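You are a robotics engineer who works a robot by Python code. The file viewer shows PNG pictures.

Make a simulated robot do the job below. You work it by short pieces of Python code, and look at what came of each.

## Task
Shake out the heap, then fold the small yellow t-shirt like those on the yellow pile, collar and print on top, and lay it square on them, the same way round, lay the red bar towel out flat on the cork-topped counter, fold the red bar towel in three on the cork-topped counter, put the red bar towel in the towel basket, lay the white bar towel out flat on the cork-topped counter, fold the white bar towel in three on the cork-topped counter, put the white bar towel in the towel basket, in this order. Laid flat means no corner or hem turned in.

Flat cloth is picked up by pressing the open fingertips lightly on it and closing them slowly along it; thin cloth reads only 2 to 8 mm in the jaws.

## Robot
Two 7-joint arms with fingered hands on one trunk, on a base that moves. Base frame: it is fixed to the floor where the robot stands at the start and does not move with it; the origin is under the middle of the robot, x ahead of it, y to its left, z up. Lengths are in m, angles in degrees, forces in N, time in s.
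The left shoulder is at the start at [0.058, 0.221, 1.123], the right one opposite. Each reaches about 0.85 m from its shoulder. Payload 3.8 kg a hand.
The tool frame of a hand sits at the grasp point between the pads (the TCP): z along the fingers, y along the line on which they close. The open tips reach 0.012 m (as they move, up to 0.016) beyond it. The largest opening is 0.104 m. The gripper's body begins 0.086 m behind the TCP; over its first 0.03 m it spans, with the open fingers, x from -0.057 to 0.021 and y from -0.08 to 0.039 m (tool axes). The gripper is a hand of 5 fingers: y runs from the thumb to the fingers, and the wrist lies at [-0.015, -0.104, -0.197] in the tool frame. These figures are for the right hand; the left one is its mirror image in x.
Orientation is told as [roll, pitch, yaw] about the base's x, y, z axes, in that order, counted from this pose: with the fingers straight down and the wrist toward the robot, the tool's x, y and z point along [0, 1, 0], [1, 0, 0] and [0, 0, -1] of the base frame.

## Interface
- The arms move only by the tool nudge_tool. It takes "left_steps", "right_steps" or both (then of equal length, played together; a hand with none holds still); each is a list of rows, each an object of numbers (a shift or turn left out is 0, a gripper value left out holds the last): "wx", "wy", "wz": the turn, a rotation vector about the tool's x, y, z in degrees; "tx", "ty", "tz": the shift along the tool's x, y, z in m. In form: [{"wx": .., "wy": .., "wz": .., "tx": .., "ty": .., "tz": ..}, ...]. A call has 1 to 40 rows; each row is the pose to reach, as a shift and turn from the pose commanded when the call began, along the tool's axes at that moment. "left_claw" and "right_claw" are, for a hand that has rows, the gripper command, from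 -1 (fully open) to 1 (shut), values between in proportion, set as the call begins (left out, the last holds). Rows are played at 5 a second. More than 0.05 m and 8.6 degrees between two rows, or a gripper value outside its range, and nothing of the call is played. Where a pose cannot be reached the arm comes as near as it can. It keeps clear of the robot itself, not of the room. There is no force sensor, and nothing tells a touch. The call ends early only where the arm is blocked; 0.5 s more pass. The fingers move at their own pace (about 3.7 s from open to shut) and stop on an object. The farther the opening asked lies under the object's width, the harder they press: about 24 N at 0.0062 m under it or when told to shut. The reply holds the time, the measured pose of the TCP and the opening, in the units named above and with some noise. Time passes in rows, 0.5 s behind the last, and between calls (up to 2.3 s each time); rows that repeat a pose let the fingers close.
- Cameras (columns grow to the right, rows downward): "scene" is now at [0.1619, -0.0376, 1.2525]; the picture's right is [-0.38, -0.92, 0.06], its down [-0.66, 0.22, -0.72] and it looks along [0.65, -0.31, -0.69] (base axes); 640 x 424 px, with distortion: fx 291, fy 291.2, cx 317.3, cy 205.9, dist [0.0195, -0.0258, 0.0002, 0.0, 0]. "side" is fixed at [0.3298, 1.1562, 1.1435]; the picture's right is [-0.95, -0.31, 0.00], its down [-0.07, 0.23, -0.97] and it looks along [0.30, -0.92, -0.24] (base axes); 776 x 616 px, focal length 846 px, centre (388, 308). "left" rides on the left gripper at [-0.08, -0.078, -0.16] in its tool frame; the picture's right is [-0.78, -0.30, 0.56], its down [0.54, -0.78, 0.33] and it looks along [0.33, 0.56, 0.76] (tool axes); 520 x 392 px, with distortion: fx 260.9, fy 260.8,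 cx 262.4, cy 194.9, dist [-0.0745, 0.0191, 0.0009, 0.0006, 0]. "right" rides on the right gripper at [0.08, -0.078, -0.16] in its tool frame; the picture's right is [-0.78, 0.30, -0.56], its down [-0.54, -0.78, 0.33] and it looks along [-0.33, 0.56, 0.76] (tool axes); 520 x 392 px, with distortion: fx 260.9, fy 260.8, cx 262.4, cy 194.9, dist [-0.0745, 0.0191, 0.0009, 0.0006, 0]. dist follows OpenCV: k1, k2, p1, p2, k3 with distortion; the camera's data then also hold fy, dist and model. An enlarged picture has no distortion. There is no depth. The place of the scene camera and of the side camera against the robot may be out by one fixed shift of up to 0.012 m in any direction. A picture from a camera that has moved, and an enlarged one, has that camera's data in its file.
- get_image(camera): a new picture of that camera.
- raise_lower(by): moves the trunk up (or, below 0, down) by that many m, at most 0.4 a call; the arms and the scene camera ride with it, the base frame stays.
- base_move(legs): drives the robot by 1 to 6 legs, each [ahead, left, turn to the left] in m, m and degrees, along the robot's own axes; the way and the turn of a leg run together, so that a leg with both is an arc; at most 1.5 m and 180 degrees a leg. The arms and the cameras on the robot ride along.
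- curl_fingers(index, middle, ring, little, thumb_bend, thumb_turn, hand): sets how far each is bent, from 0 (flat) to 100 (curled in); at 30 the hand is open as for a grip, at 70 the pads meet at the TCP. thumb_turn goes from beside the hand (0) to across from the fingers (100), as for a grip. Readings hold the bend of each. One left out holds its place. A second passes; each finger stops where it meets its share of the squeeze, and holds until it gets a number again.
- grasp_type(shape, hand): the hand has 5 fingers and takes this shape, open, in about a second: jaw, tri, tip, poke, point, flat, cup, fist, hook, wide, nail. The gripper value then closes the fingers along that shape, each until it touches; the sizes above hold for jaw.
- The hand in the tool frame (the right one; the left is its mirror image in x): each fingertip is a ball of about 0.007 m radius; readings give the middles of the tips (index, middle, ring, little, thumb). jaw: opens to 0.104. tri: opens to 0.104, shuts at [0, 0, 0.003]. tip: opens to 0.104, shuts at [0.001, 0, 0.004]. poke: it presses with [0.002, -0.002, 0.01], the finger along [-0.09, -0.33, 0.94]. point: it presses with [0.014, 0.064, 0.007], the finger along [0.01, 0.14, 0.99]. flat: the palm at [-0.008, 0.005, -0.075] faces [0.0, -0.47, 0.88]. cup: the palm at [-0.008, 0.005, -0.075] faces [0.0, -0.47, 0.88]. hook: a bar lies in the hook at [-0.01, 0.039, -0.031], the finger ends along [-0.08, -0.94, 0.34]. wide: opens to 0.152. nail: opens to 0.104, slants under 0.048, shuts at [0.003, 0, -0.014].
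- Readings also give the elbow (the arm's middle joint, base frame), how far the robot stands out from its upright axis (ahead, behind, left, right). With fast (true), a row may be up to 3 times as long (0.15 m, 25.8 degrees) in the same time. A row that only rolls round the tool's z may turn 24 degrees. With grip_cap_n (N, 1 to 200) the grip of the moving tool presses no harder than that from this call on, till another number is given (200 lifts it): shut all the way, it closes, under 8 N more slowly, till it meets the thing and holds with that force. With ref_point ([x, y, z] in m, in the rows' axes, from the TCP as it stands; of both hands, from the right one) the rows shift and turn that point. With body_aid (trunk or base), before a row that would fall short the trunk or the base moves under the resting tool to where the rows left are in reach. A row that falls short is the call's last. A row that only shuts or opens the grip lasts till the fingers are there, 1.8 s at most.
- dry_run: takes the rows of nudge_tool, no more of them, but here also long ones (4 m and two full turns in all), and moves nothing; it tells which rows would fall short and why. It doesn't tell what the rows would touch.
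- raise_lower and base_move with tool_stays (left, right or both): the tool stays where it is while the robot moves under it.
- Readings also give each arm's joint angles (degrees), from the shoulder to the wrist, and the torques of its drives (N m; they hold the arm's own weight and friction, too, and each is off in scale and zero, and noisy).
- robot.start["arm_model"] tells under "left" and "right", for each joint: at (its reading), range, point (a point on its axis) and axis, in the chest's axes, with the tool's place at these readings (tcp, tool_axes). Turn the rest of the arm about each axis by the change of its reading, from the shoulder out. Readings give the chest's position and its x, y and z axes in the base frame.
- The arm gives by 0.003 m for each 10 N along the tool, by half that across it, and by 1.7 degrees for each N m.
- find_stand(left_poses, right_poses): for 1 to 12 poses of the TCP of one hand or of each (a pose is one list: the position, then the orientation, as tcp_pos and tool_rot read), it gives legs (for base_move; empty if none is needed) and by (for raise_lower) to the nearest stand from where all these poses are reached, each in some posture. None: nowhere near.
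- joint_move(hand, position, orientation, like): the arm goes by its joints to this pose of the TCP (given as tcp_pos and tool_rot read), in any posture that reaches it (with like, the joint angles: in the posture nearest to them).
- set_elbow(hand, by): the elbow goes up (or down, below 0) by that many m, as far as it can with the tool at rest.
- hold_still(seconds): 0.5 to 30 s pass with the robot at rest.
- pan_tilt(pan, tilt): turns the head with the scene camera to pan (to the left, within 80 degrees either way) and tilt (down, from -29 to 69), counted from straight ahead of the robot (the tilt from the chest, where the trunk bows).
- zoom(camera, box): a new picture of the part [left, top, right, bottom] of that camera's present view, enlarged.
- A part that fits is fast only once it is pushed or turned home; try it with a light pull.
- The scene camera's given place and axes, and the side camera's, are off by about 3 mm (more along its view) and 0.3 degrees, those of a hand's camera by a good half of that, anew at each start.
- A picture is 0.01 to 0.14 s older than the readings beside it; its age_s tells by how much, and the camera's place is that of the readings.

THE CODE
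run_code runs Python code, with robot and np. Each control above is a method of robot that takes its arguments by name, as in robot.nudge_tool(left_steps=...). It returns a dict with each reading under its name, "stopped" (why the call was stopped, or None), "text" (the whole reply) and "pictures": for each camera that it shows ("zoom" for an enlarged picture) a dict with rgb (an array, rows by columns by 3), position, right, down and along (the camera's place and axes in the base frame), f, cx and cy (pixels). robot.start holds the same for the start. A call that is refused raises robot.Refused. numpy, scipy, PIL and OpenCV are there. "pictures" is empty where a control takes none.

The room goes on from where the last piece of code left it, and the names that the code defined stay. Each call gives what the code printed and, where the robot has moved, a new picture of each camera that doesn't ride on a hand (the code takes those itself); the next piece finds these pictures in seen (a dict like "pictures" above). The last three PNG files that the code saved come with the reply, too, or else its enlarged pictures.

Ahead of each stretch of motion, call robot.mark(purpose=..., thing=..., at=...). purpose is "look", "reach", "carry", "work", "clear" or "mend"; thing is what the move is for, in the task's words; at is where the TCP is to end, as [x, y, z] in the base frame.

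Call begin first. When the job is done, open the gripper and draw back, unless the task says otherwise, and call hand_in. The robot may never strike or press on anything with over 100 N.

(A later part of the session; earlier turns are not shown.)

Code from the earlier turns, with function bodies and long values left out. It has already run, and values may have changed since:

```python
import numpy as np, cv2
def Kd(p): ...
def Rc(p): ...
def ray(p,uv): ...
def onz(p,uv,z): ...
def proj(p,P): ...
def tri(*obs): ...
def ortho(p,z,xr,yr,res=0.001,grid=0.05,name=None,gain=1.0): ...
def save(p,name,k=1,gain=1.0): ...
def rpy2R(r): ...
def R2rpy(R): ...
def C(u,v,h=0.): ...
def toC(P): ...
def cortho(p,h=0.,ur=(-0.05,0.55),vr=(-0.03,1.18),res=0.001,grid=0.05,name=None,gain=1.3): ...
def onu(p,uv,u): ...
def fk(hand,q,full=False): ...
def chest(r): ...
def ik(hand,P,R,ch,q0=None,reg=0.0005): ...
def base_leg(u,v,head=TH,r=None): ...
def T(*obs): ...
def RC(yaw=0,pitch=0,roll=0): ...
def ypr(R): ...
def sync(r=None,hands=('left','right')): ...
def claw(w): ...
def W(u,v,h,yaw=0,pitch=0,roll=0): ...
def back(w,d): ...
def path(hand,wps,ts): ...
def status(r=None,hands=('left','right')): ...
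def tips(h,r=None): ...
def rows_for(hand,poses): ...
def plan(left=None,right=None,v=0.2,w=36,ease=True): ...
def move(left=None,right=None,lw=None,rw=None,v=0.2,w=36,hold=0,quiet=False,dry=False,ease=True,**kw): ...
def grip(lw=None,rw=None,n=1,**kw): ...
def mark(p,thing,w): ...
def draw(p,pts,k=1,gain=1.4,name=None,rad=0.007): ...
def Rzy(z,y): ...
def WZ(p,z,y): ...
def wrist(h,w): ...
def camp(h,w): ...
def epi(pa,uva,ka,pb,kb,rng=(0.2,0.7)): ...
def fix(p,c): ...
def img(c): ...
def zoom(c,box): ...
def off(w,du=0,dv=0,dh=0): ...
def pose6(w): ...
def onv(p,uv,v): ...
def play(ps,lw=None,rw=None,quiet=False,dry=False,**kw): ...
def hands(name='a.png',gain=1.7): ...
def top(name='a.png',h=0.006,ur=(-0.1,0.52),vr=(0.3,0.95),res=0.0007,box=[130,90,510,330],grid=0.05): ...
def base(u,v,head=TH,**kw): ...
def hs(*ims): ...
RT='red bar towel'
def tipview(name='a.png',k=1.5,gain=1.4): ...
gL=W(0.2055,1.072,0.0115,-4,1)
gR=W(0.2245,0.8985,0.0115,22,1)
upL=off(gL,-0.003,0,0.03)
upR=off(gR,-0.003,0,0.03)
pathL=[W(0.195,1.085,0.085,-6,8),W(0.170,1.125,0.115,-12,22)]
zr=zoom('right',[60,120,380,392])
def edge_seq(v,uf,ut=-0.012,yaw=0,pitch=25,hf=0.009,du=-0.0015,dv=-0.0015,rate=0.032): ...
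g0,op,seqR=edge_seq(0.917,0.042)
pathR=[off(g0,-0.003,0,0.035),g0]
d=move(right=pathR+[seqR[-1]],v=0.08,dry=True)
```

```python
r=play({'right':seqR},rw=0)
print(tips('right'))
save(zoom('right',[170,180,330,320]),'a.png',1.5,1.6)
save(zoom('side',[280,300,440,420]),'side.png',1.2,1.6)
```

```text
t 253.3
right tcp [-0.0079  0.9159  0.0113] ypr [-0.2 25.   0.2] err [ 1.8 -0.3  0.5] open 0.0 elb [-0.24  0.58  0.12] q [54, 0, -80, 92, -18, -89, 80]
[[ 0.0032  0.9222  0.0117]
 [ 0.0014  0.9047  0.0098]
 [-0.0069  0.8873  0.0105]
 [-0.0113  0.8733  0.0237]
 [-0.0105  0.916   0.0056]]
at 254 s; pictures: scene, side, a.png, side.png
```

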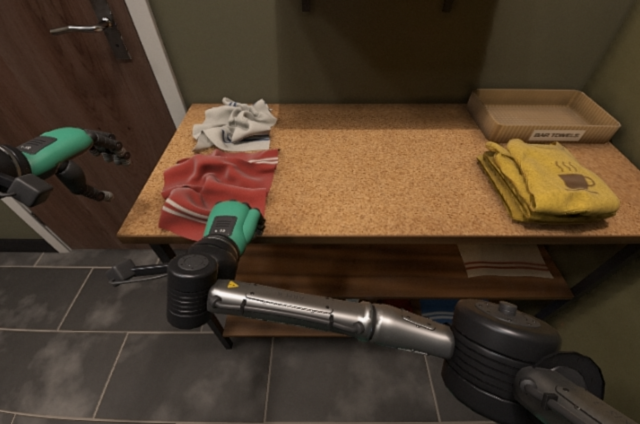

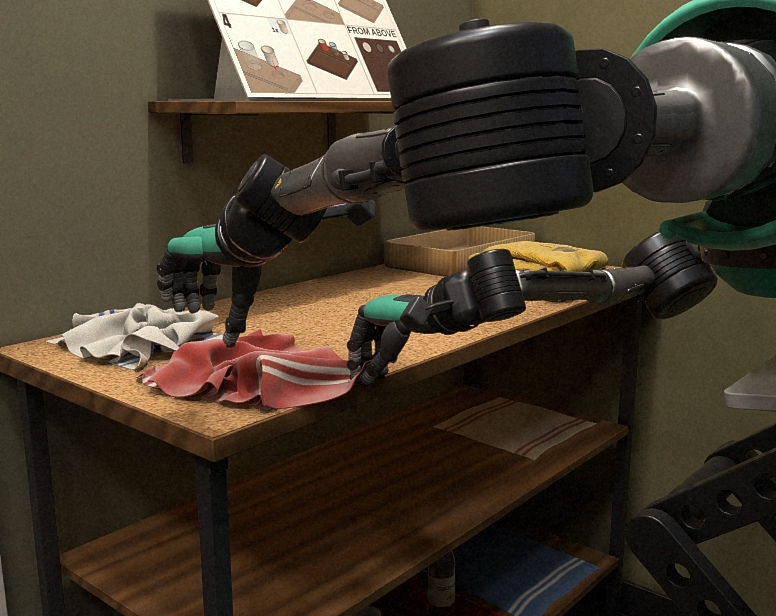

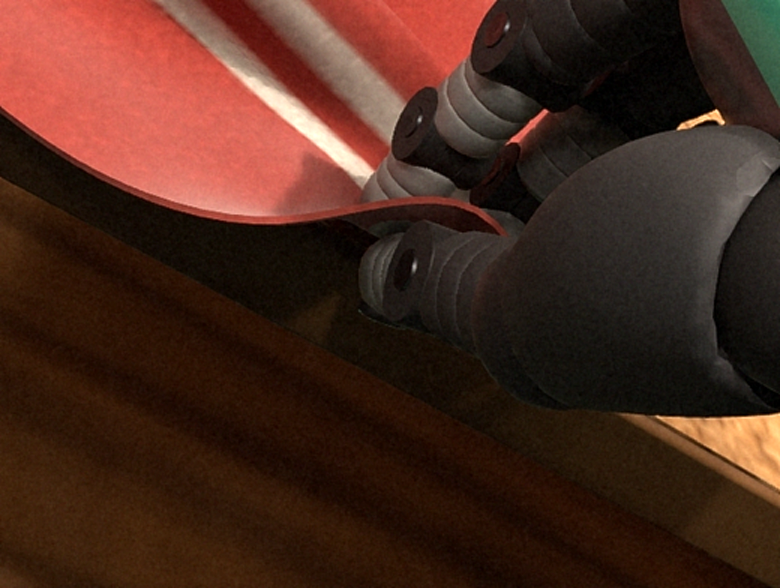

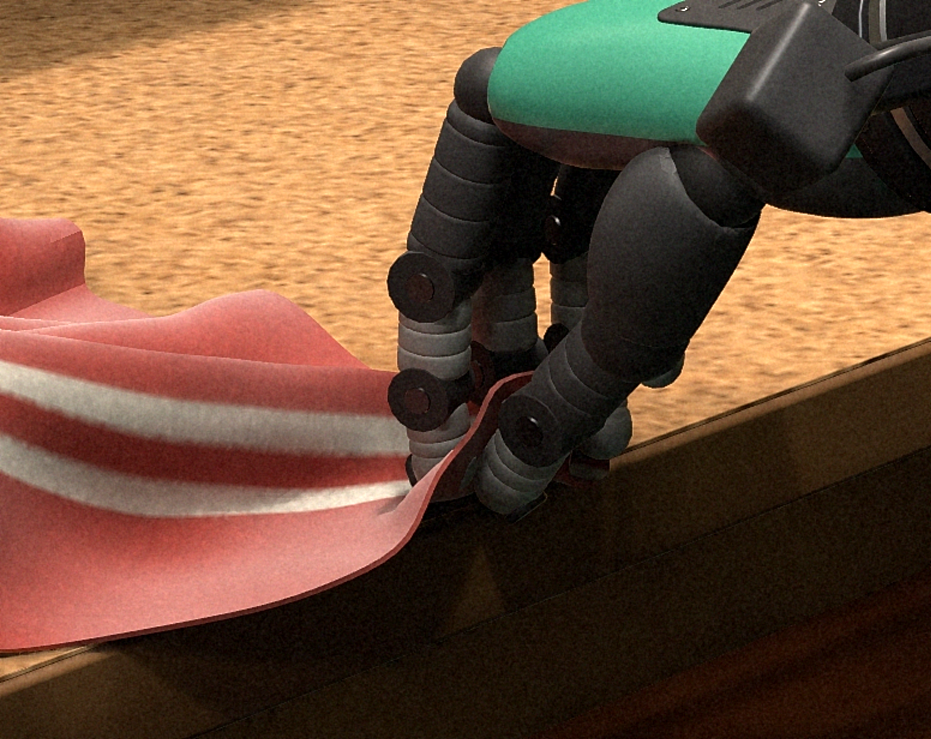

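```python
wend=W(0.028,0.785,0.04,0,25)
mark('work',RT,wend)
pathR=[W(0.005,0.895,0.035,0,25),wend]
d=move(right=pathR,v=0.1,dry=True); print(d['text'][:100])
assert 'every row' in d['text']
r=move(right=pathR,v=0.1)
zl=zoom('left',[180,60,520,392]); save(zl,'a.png',1.6,1.2)
zs=zoom('side',[120,280,480,430]); save(zs,'side.png',1.6,1.4)
```

```text
dry 9 rows: every row is in reach
right 
every row is in reach
right fingertips at the last pose, as now bent (base frame): [[0.656, 0.087, 0
t 256.2
right tcp [0.0292 0.7855 0.0393] ypr [-0.1 24.8  0.1] err [ 1.3 -0.1 -0.7] open 0.0 elb [-0.24  0.46  0.13] q [55, 23, -72, 111, -9, -84, 75]
at 257 s; pictures: scene, side, a.png, side.png
```

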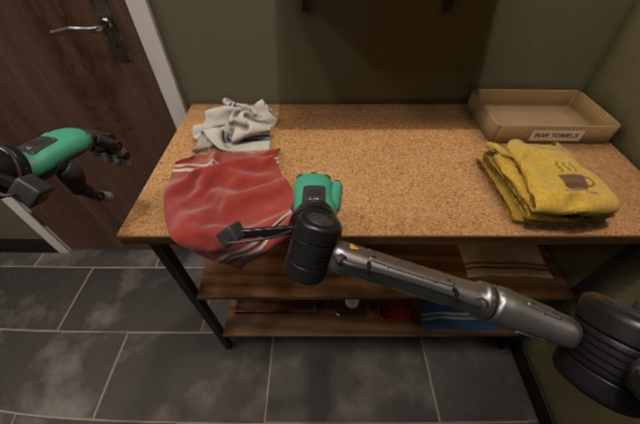

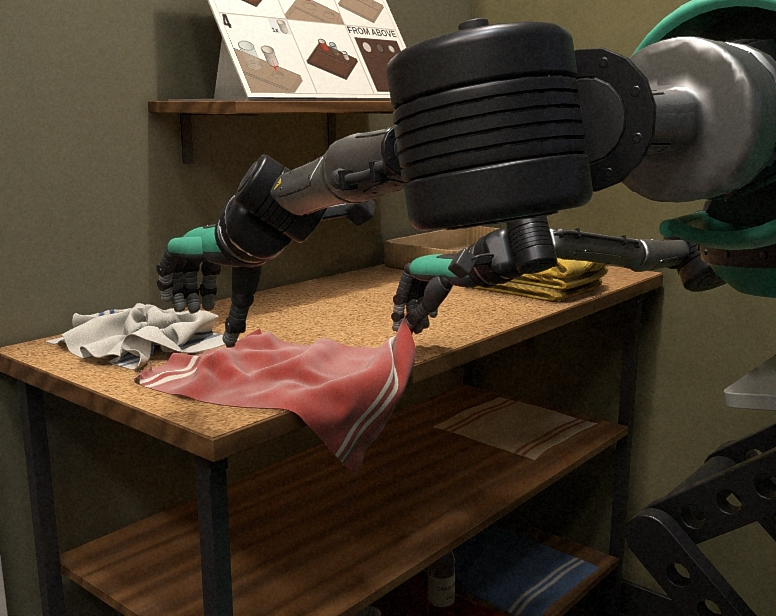

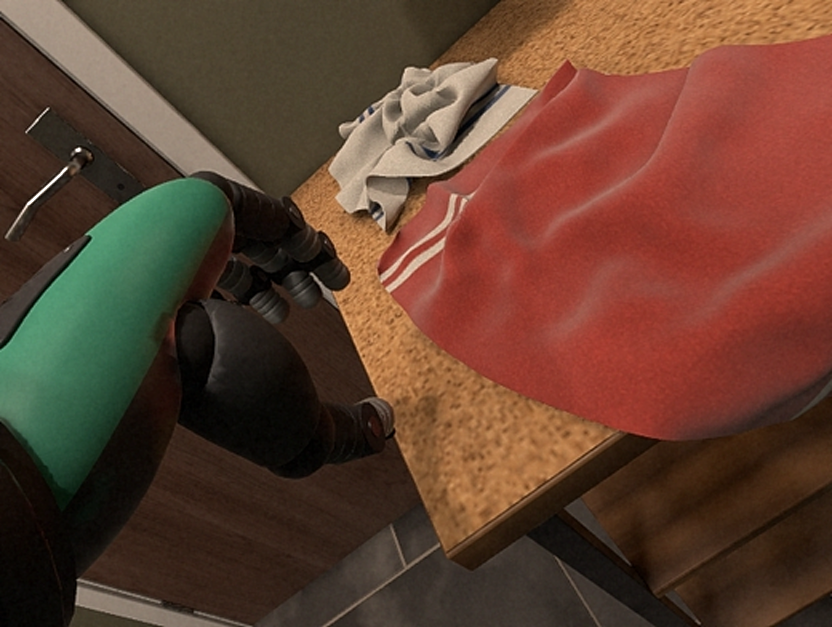

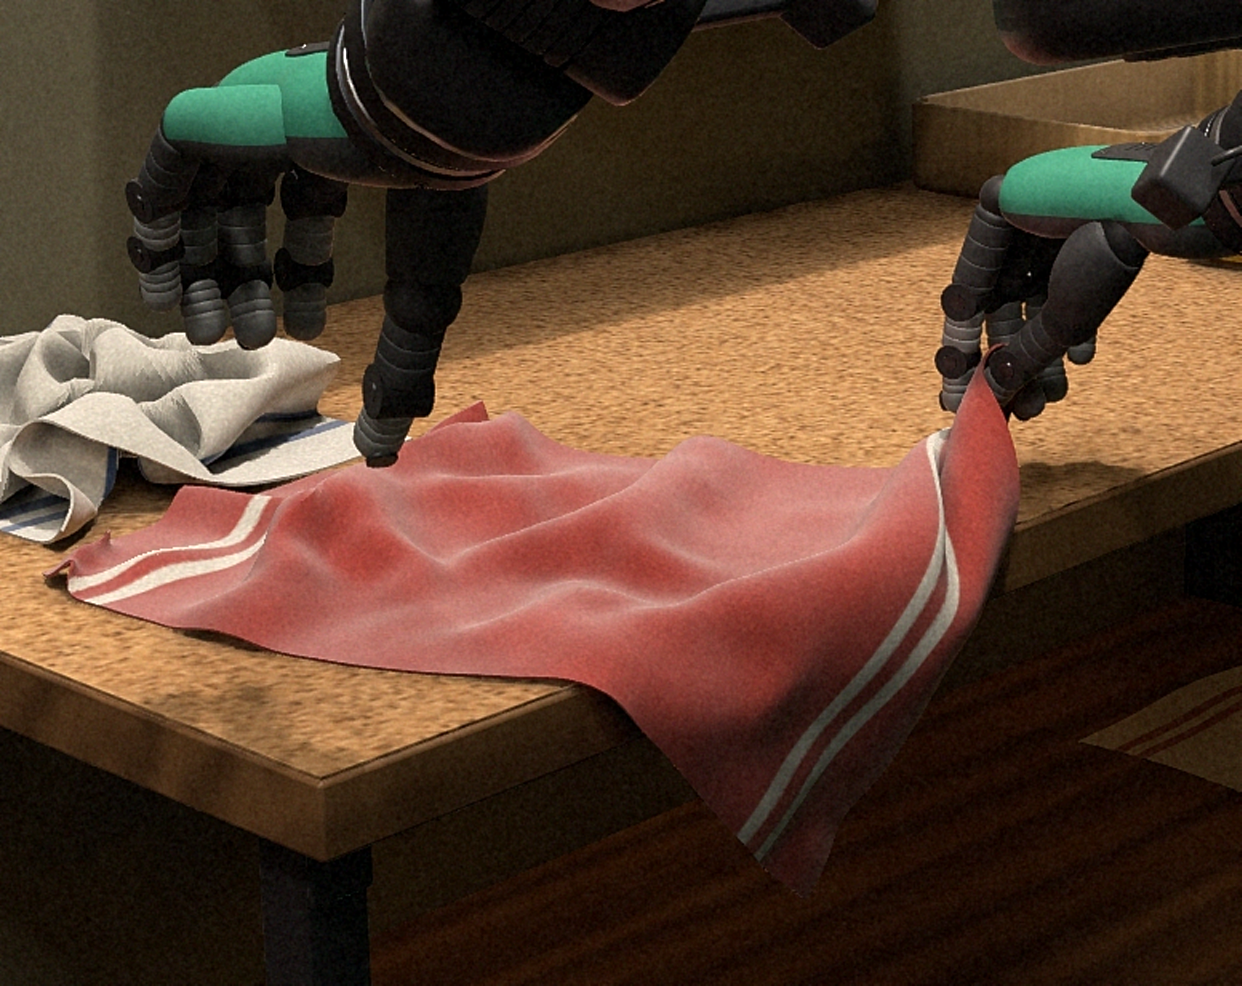

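```python
zc=zoom('scene',[155,190,305,290]); save(zc,'sc.png',1.6,1.5)
zs=zoom('side',[270,380,420,490]); save(zs,'side.png',1.3,1.8)
pl=img('left'); pr=img('right'); save(np.hstack([pl['rgb'],pr['rgb']]),'a.png',1.5,1.4)
```

```text
at 258 s; pictures: sc.png, side.png, a.png
```

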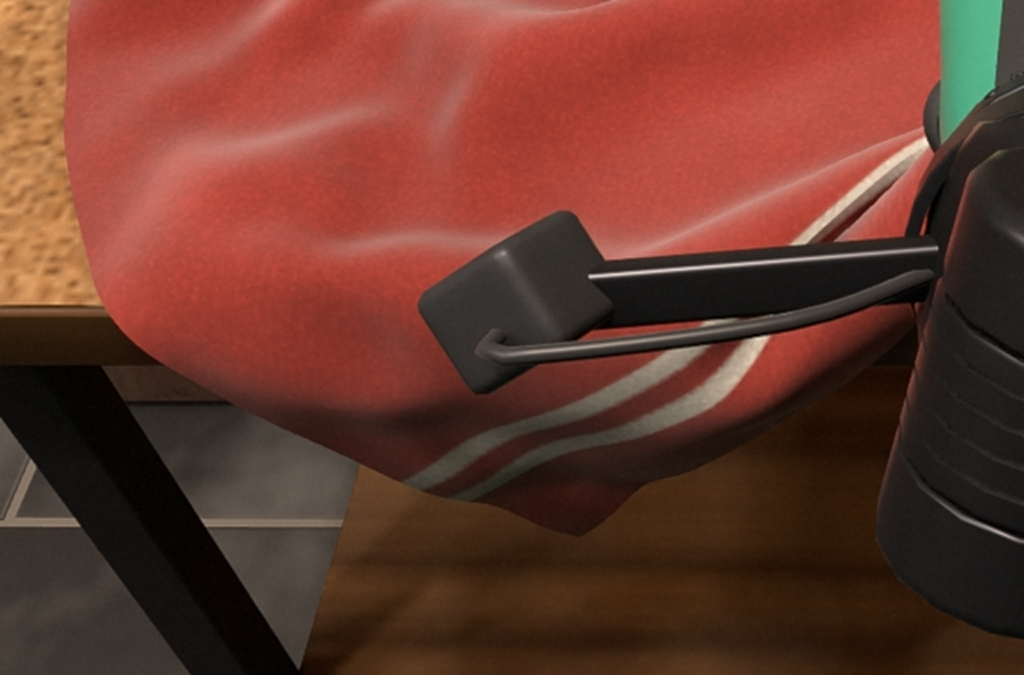

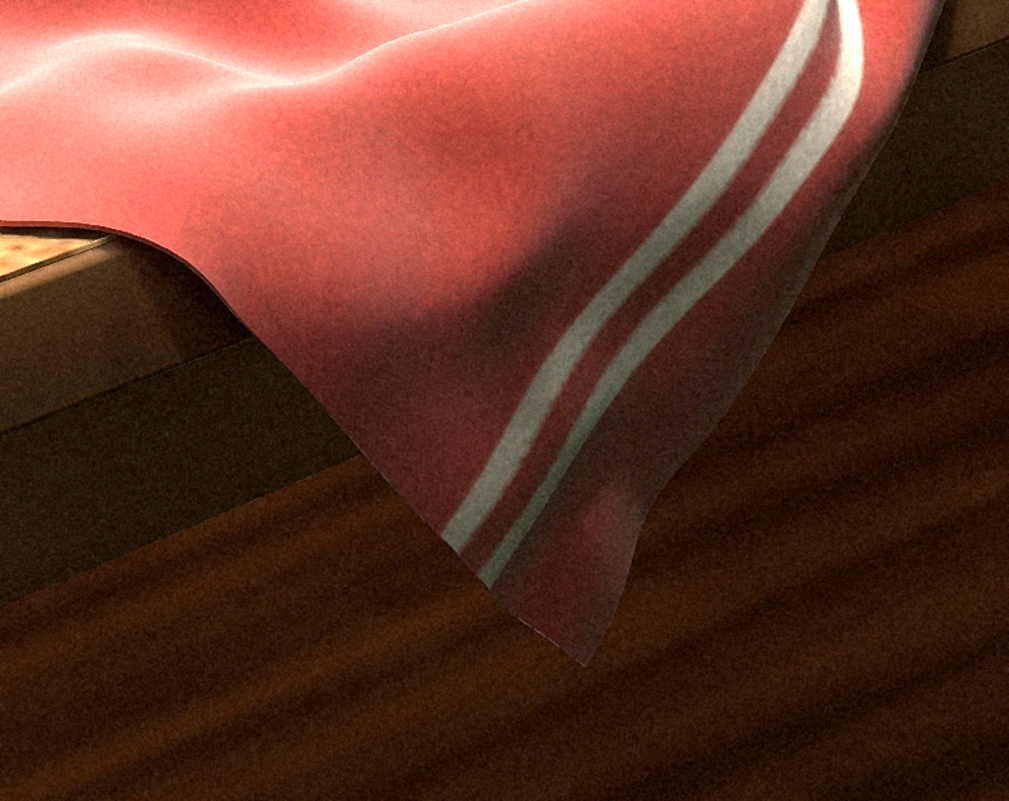

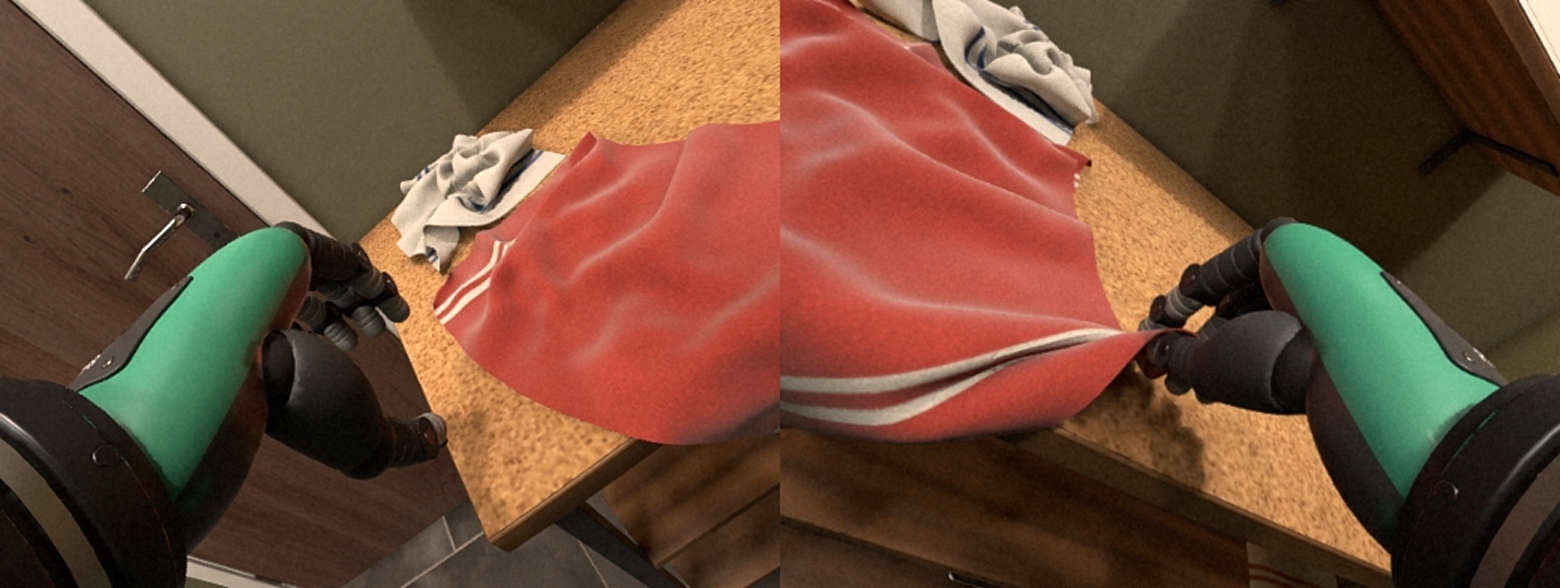

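```python
print('corner',T((zs,(586,665),1.3),(zc,(580,536),1.6)))
print('outer stripe side end',T((zs,(490,590),1.3),(zc,(465,501),1.6)))
print('inner stripe side end',T((zs,(442,536),1.3),(zc,(402,482),1.6)))
print('hem kink',T((zs,(650,505),1.3),(zc,(640,488),1.6)))
print('side at edge',T((zs,(150,243),1.3),(zc,(105,312),1.6)))
```

```text
corner (array([-0.0066,  0.9358, -0.1125]), [0.0016, 0.0016])
outer stripe side end (array([-0.0103,  0.9656, -0.0858]), [0.0021, 0.0021])
inner stripe side end (array([-0.0131,  0.9804, -0.0697]), [0.0019, 0.0019])
hem kink (array([-0.0027,  0.9131, -0.0891]), [0.0012, 0.0012])
side at edge (array([-0.0068,  1.0445,  0.0044]), [0.0042, 0.0042])
at 258 s; pictures: none, as the robot has not moved
```

```python
p0=W(0.020,1.012,0.0128,-6,2); p1=W(0.150,0.988,0.0128,-40,2)
mark('work',RT,p1)
pathL=[W(0.020,1.035,0.06,-8,8),off(p0,0,0,0.018),p0]
d=move(left=pathL+[p1],v=0.1,dry=True); print(d['text'][:100])
assert 'every row' in d['text']
r=move(left=pathL,lw=0.006,v=[0.12,0.1,0.04])
print(tips('left'))
r=move(left=[W(0.085,1.003,0.0128,-23,2),p1],right=[W(0.020,0.783,0.032,0,25),W(0.015,0.781,0.026,0,25)],v=0.08)
zl=zoom('left',[180,100,520,392]); save(zl,'a.png',1.6,1.2)
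zs=zoom('side',[120,280,480,480]); save(zs,'side.png',1.6,1.4)
```

```text
dry 15 rows: every row is in reach
left 
every row is in reach
left fingertips at the last pose, as now bent (base frame): [[0.844, 0.187, 0.
t 259.6
left tcp [0.0216 1.0121 0.0135] ypr [-5.8  2.2  0. ] err [ 1.5 -0.5  0.7] open 0.0057 elb [-0.33  1.25  0.26] q [66, 69, -72, 116, 43, -54, 52]
[[0.0314 1.0058 0.0097]
 [0.0326 1.0216 0.0098]
 [0.0347 1.0388 0.0146]
 [0.0371 1.0536 0.0259]
 [0.0115 1.0141 0.0095]]
t 262.2
left tcp [0.1509 0.9878 0.0144] ypr [-39.9   1.9  -0.2] err [ 0.8 -0.5  1.6] open 0.0055 elb [-0.23  1.17  0.24] q [76, 45, -71, 70, 88, -49, -22]
right tcp [0.0159 0.7814 0.0253] ypr [-0.1 24.8  0.1] err [ 1.   0.  -0.7] open 0.0 elb [-0.25  0.45  0.13] q [53, 24, -74, 112, -11, -84, 76]
at 262 s; pictures: scene, side, a.png, side.png
```

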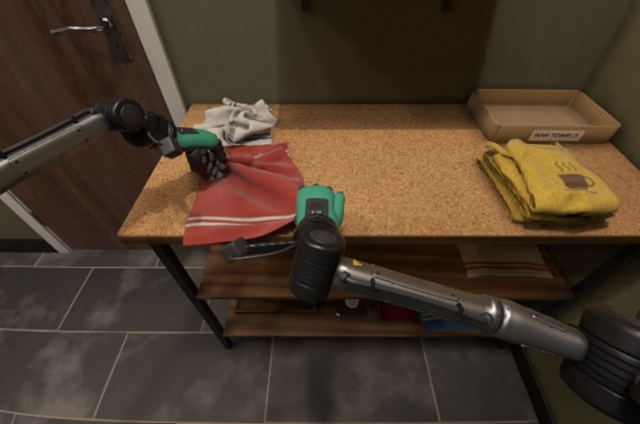

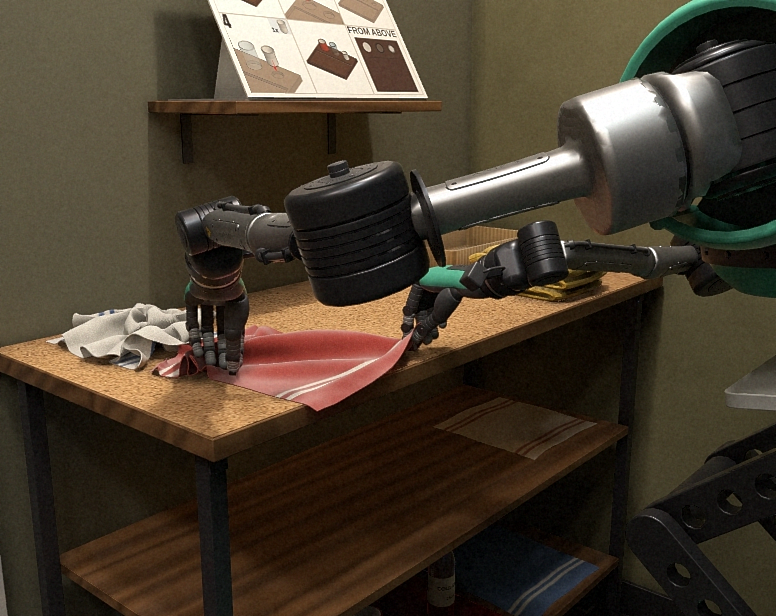

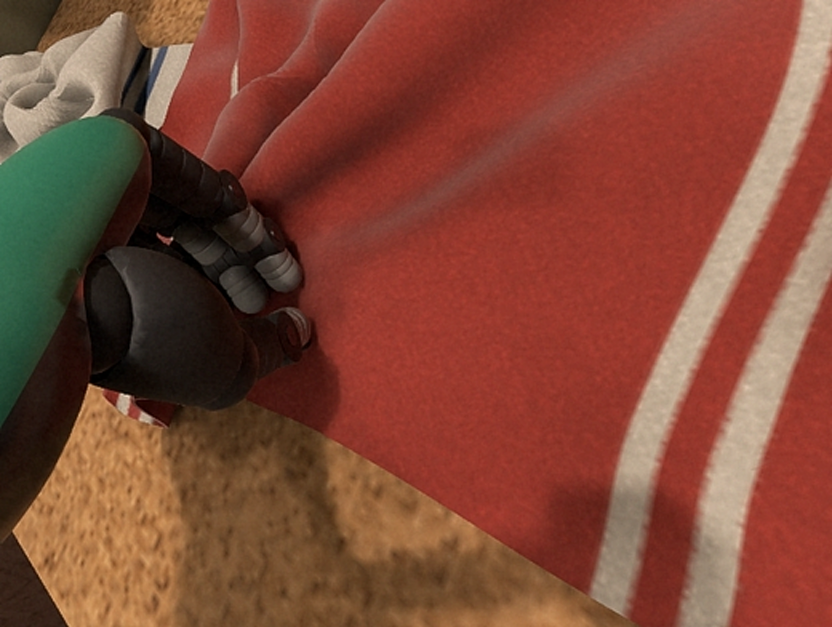

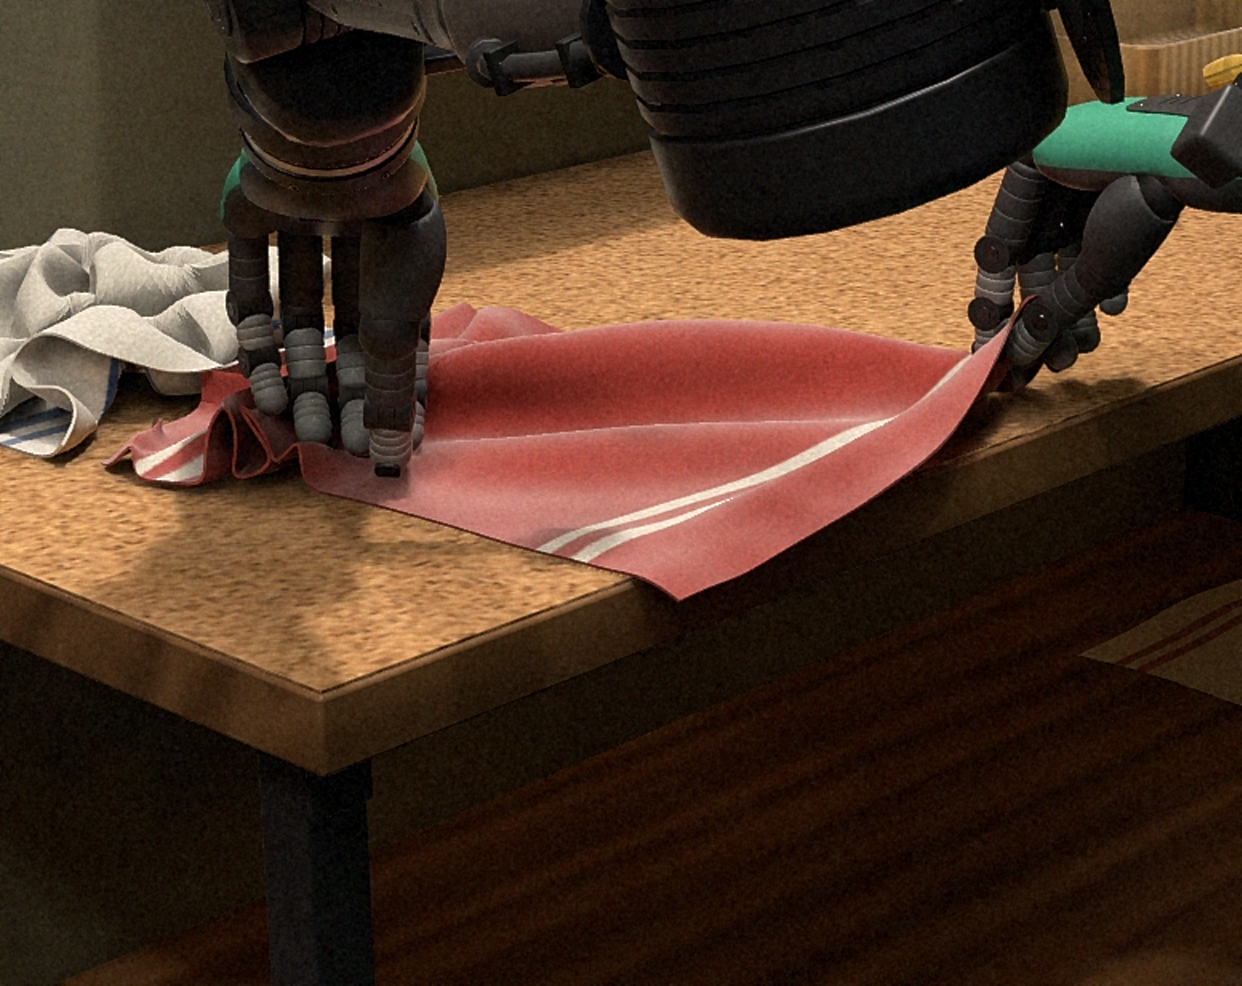

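```python
pl=img('left')
cortho(pl,0.001,ur=(-0.06,0.2),vr=(0.85,1.12),res=0.0003,grid=0.01,gain=1.3,name='a.png')
zc=zoom('scene',[155,190,305,290]); save(zc,'sc.png',1.6,1.3)
print('corner',T((zs,(679,600),1.6),(img('scene'),(183,246),1)))
```

```text
corner (array([-0.0221,  1.0179, -0.0012]), [0.0011, 0.0011])
at 262 s; pictures: a.png, sc.png
```

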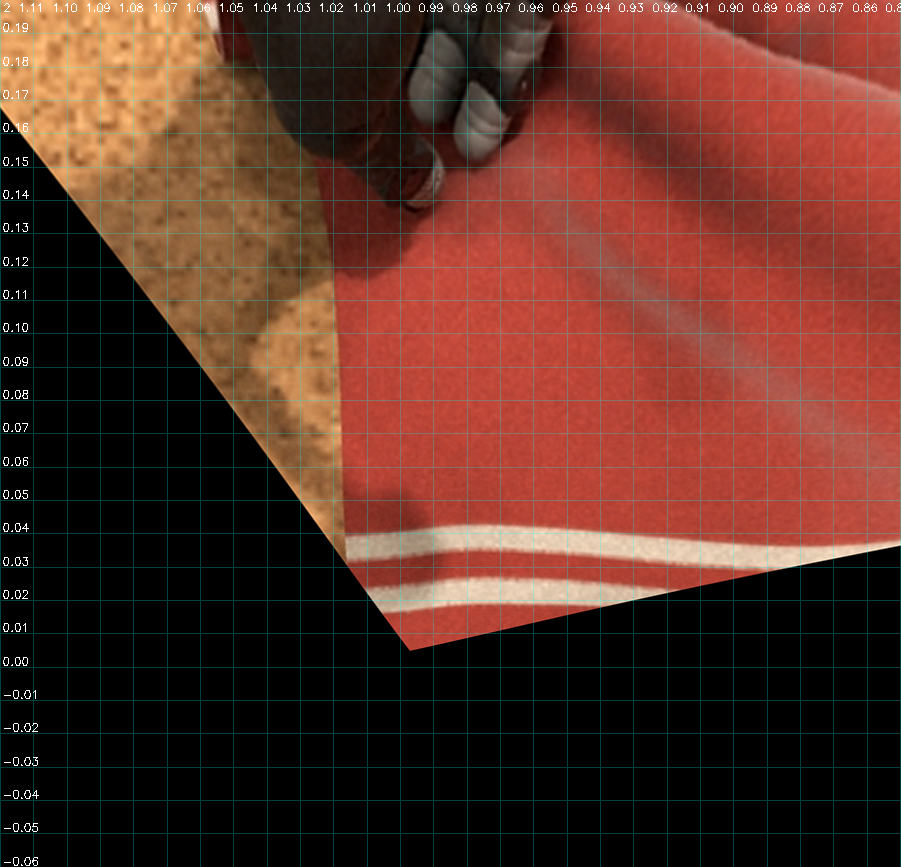

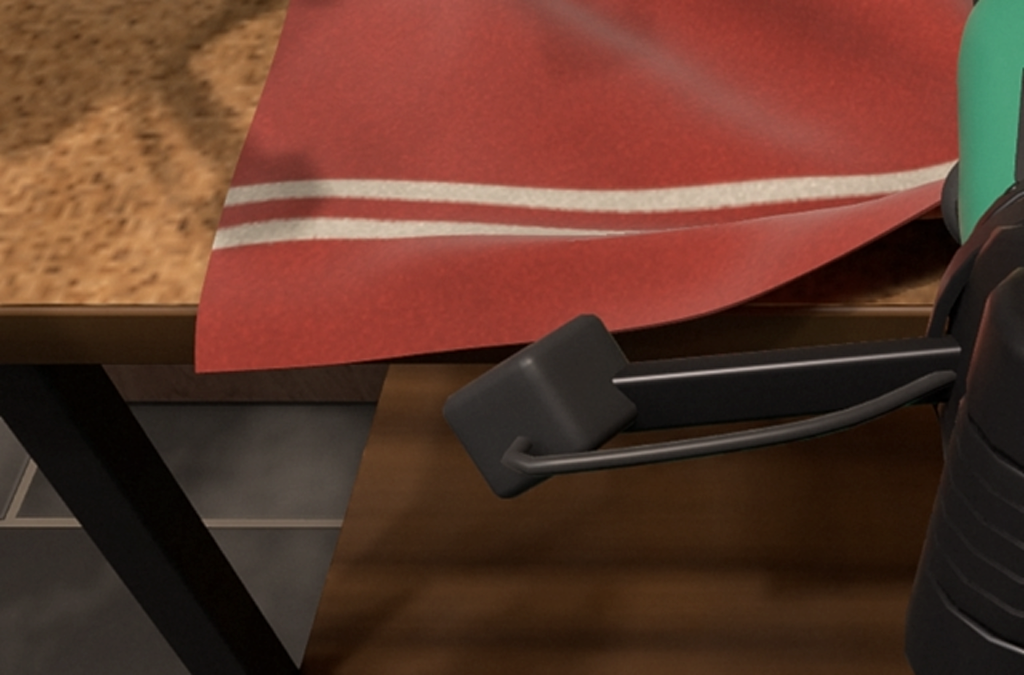

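```python
def tip_pose(v,uf,d,yaw=0,pitch=25,hf=0.009,du=-0.0015,dv=0.0):
    c,s=np.cos(np.radians(pitch)),np.sin(np.radians(pitch)); cy=np.cos(np.radians(yaw))
    return W(uf-d/2*c*cy-0.0035*s*cy+du,v+dv,hf-d/2*s+0.0035*c,yaw,pitch)
g0=tip_pose(0.994,0.009,0.0555,-4,35)
pathL=[W(0.135,0.989,0.045,-36,6),W(0.04,0.993,0.062,-15,24),off(g0,-0.004,0,0.045),off(g0,-0.003,0,0.012)]
d=move(left=pathL+[g0],v=0.13,dry=True); print(d['text'][:100])
assert 'every row' in d['text']
mark('reach',RT,g0)
r=move(left=pathL,lw=0.04,v=[0.1,0.16,0.12,0.08])
print(tips('left'))
zl=zoom('left',[180,150,400,350]); save(zl,'a.png',1.6,1.5)
cortho(zl,0.0,ur=(-0.06,0.08),vr=(0.92,1.06),res=0.0002,grid=0.01,gain=1.5,name='b.png')
zs=zoom('side',[250,340,410,460]); save(zs,'side.png',1.2,1.6)
```

```text
dry 11 rows: every row is in reach
left 
every row is in reach
left fingertips at the last pose, as now bent (base frame): [[0.69, 0.279, 0.8
t 265.1
left tcp [-0.0193  0.9941  0.0071] ypr [-3.9 35.  -0.1] err [ 0.9 -0.3 -0.9] open 0.0403 elb [-0.39  1.27  0.24] q [36, 76, -69, 130, -32, -51, 103]
[[ 0.0045  0.9861  0.0201]
 [ 0.0071  1.0032  0.0186]
 [ 0.0056  1.0197  0.0233]
 [ 0.      1.035   0.0331]
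 [-0.0408  0.9951 -0.0118]]
at 265 s; pictures: scene, side, a.png, b.png, side.png
```

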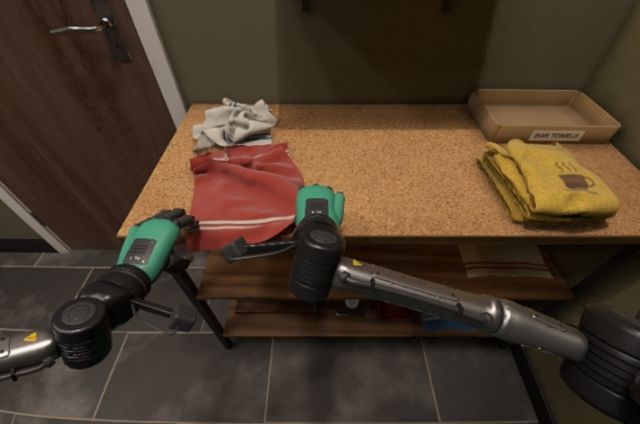

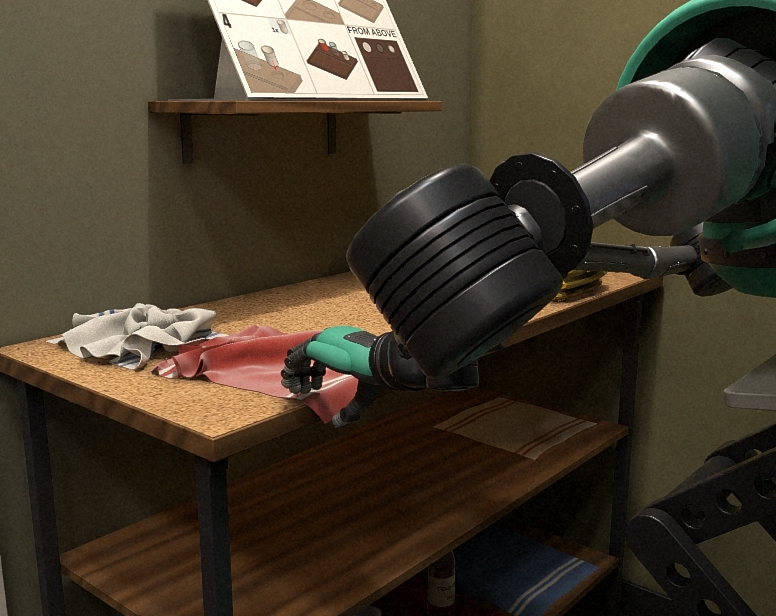

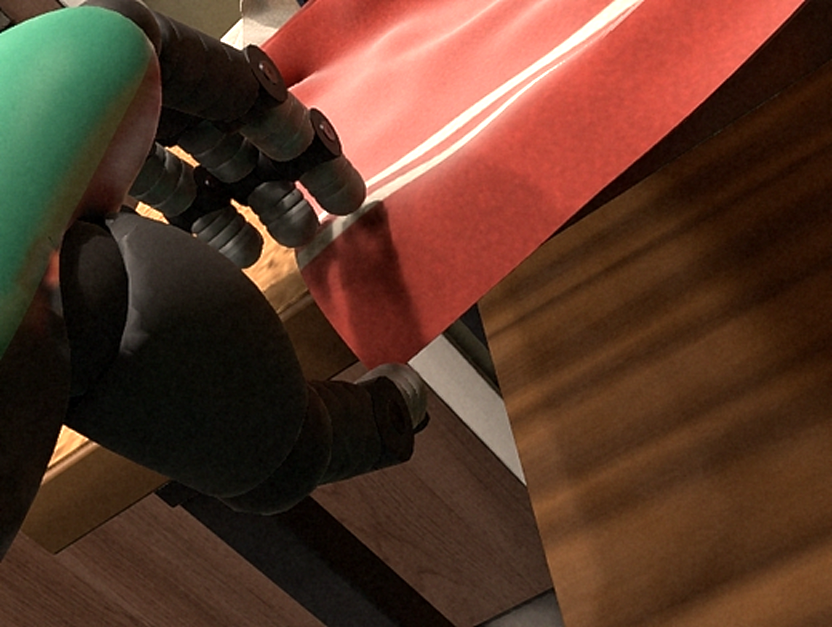

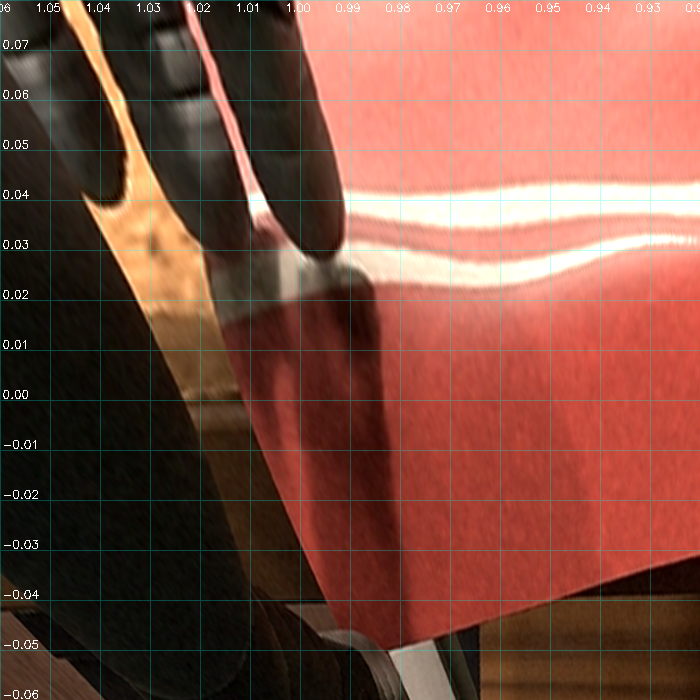

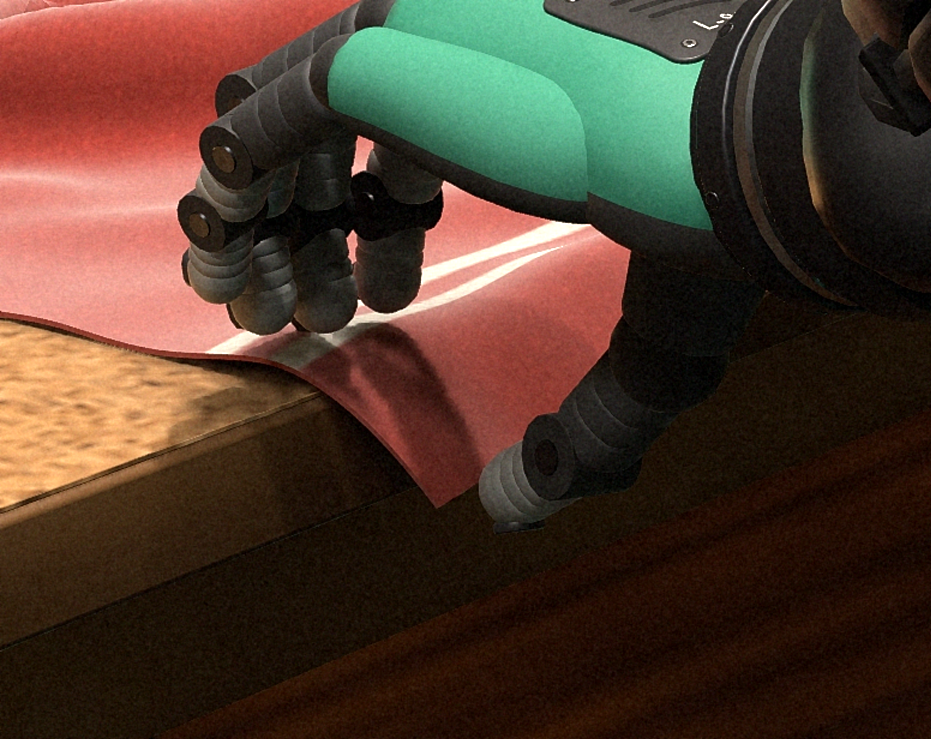

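```python
pre=[tip_pose(0.994,0.004,0.0555,-4,42,0.015),tip_pose(0.994,0.005,0.0555,-4,48,0.011),tip_pose(0.994,0.006,0.0555,-4,53,0.0095)]
seqL=[tip_pose(0.994,uf,d,-4,p,hf) for d,uf,p,hf in [(0.049,0.006,53,0.0095),(0.0427,0.006,51,0.0095),(0.036,0.005,47,0.0095),(0.030,0.004,42,0.0095),(0.0235,0.002,38,0.0095),(0.017,0.0,35,0.010),(0.016,-0.002,34,0.011),(0.016,-0.003,33,0.013)]]
d=play({'left':pre+seqL},dry=True); print(d['text'][:100])
assert 'every row' in d['text']
r=play({'left':pre})
print(tips('left'))
zs=zoom('side',[250,340,410,460]); save(zs,'side0.png',1.0,1.6)
zl=zoom('left',[180,150,400,350]); save(zl,'a.png',1.4,1.3)
```

```text
dry 11 rows: every row is in reach
left 
every row is in reach
left fingertips at the last pose, as now bent (base frame): [[0.707, 0.271, 0.
t 266.1
left tcp [-0.0138  0.9937 -0.0086] ypr [-4.2 53.2  0.2] err [ 1.  -0.7  2. ] open 0.0416 elb [-0.39  1.25  0.2 ] q [28, 69, -71, 119, -67, -59, 124]
[[ 0.0057  0.9869  0.0113]
 [ 0.0074  1.0034  0.0114]
 [ 0.0049  1.0196  0.0141]
 [-0.0033  1.0351  0.0214]
 [-0.0284  0.9943 -0.0333]]
at 266 s; pictures: scene, side, side0.png, a.png
```

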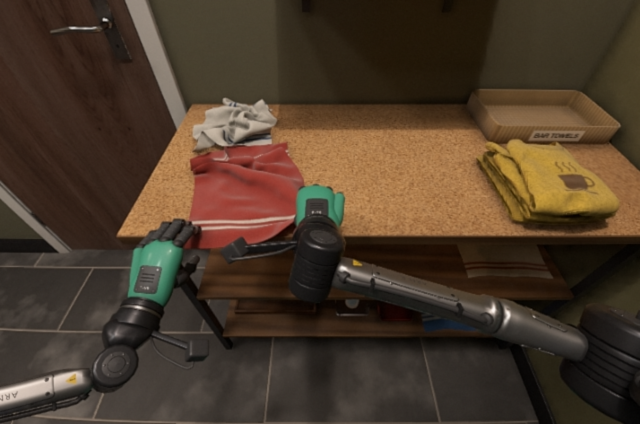

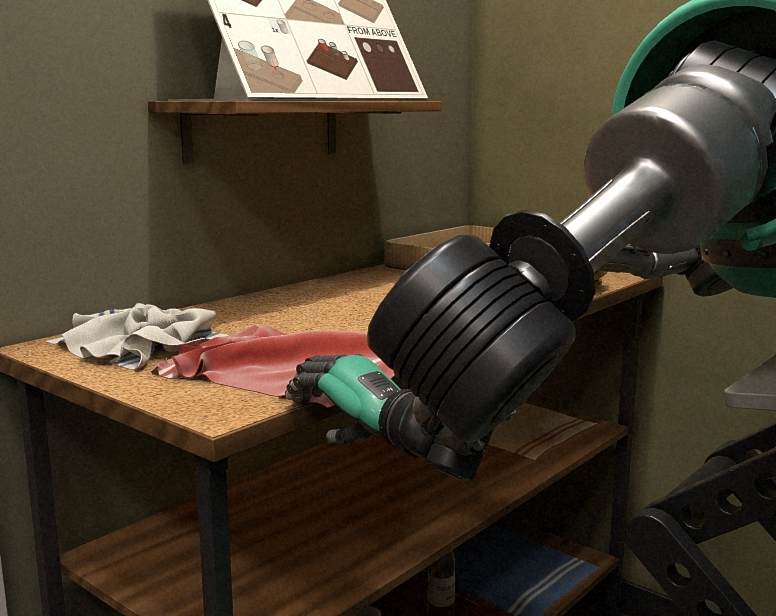

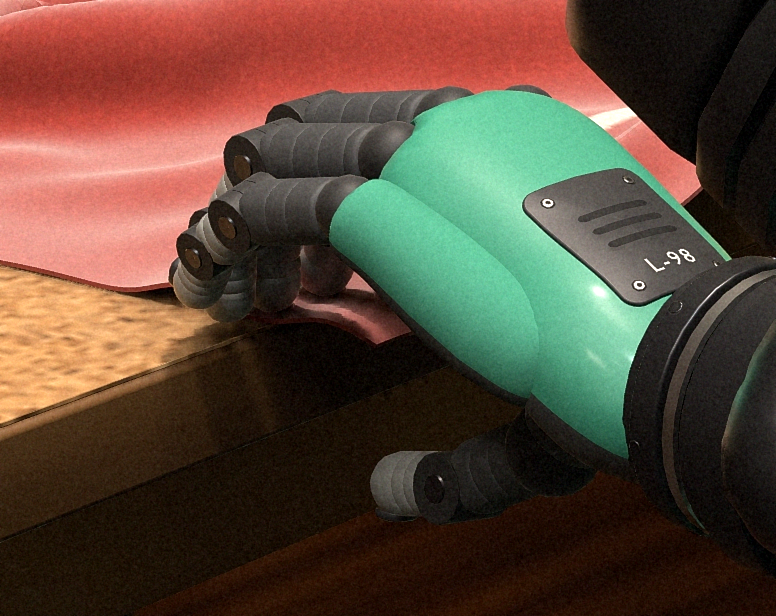

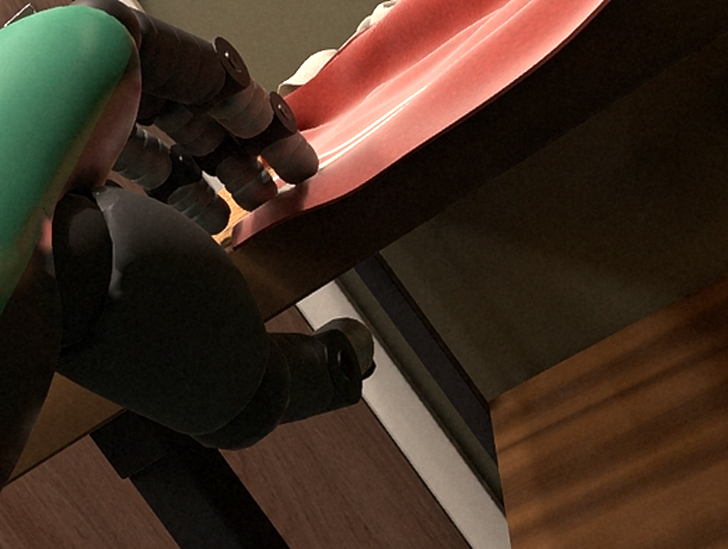

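```python
r=play({'left':seqL},lw=0)
print(tips('left'))
save(np.hstack([zoom('left',[180,160,380,330])['rgb'],zoom('right',[140,160,340,330])['rgb']]),'a.png',1.5,1.3)
zs=zoom('side',[250,300,450,450]); save(zs,'side0.png',1.2,1.6)
```

```text
t 268.2
left tcp [-0.0118  0.9939  0.0121] ypr [-3.9 33.1 -0.2] err [ 1.2 -0.6  0.5] open 0.0 elb [-0.39  1.27  0.24] q [37, 76, -66, 130, -25, -50, 99]
[[-0.0054  0.9871  0.0111]
 [-0.0014  1.0051  0.0113]
 [-0.0085  1.0204  0.0127]
 [-0.0139  1.0371  0.022 ]
 [-0.0149  0.9949  0.0043]]
at 269 s; pictures: scene, side, a.png, side0.png
```

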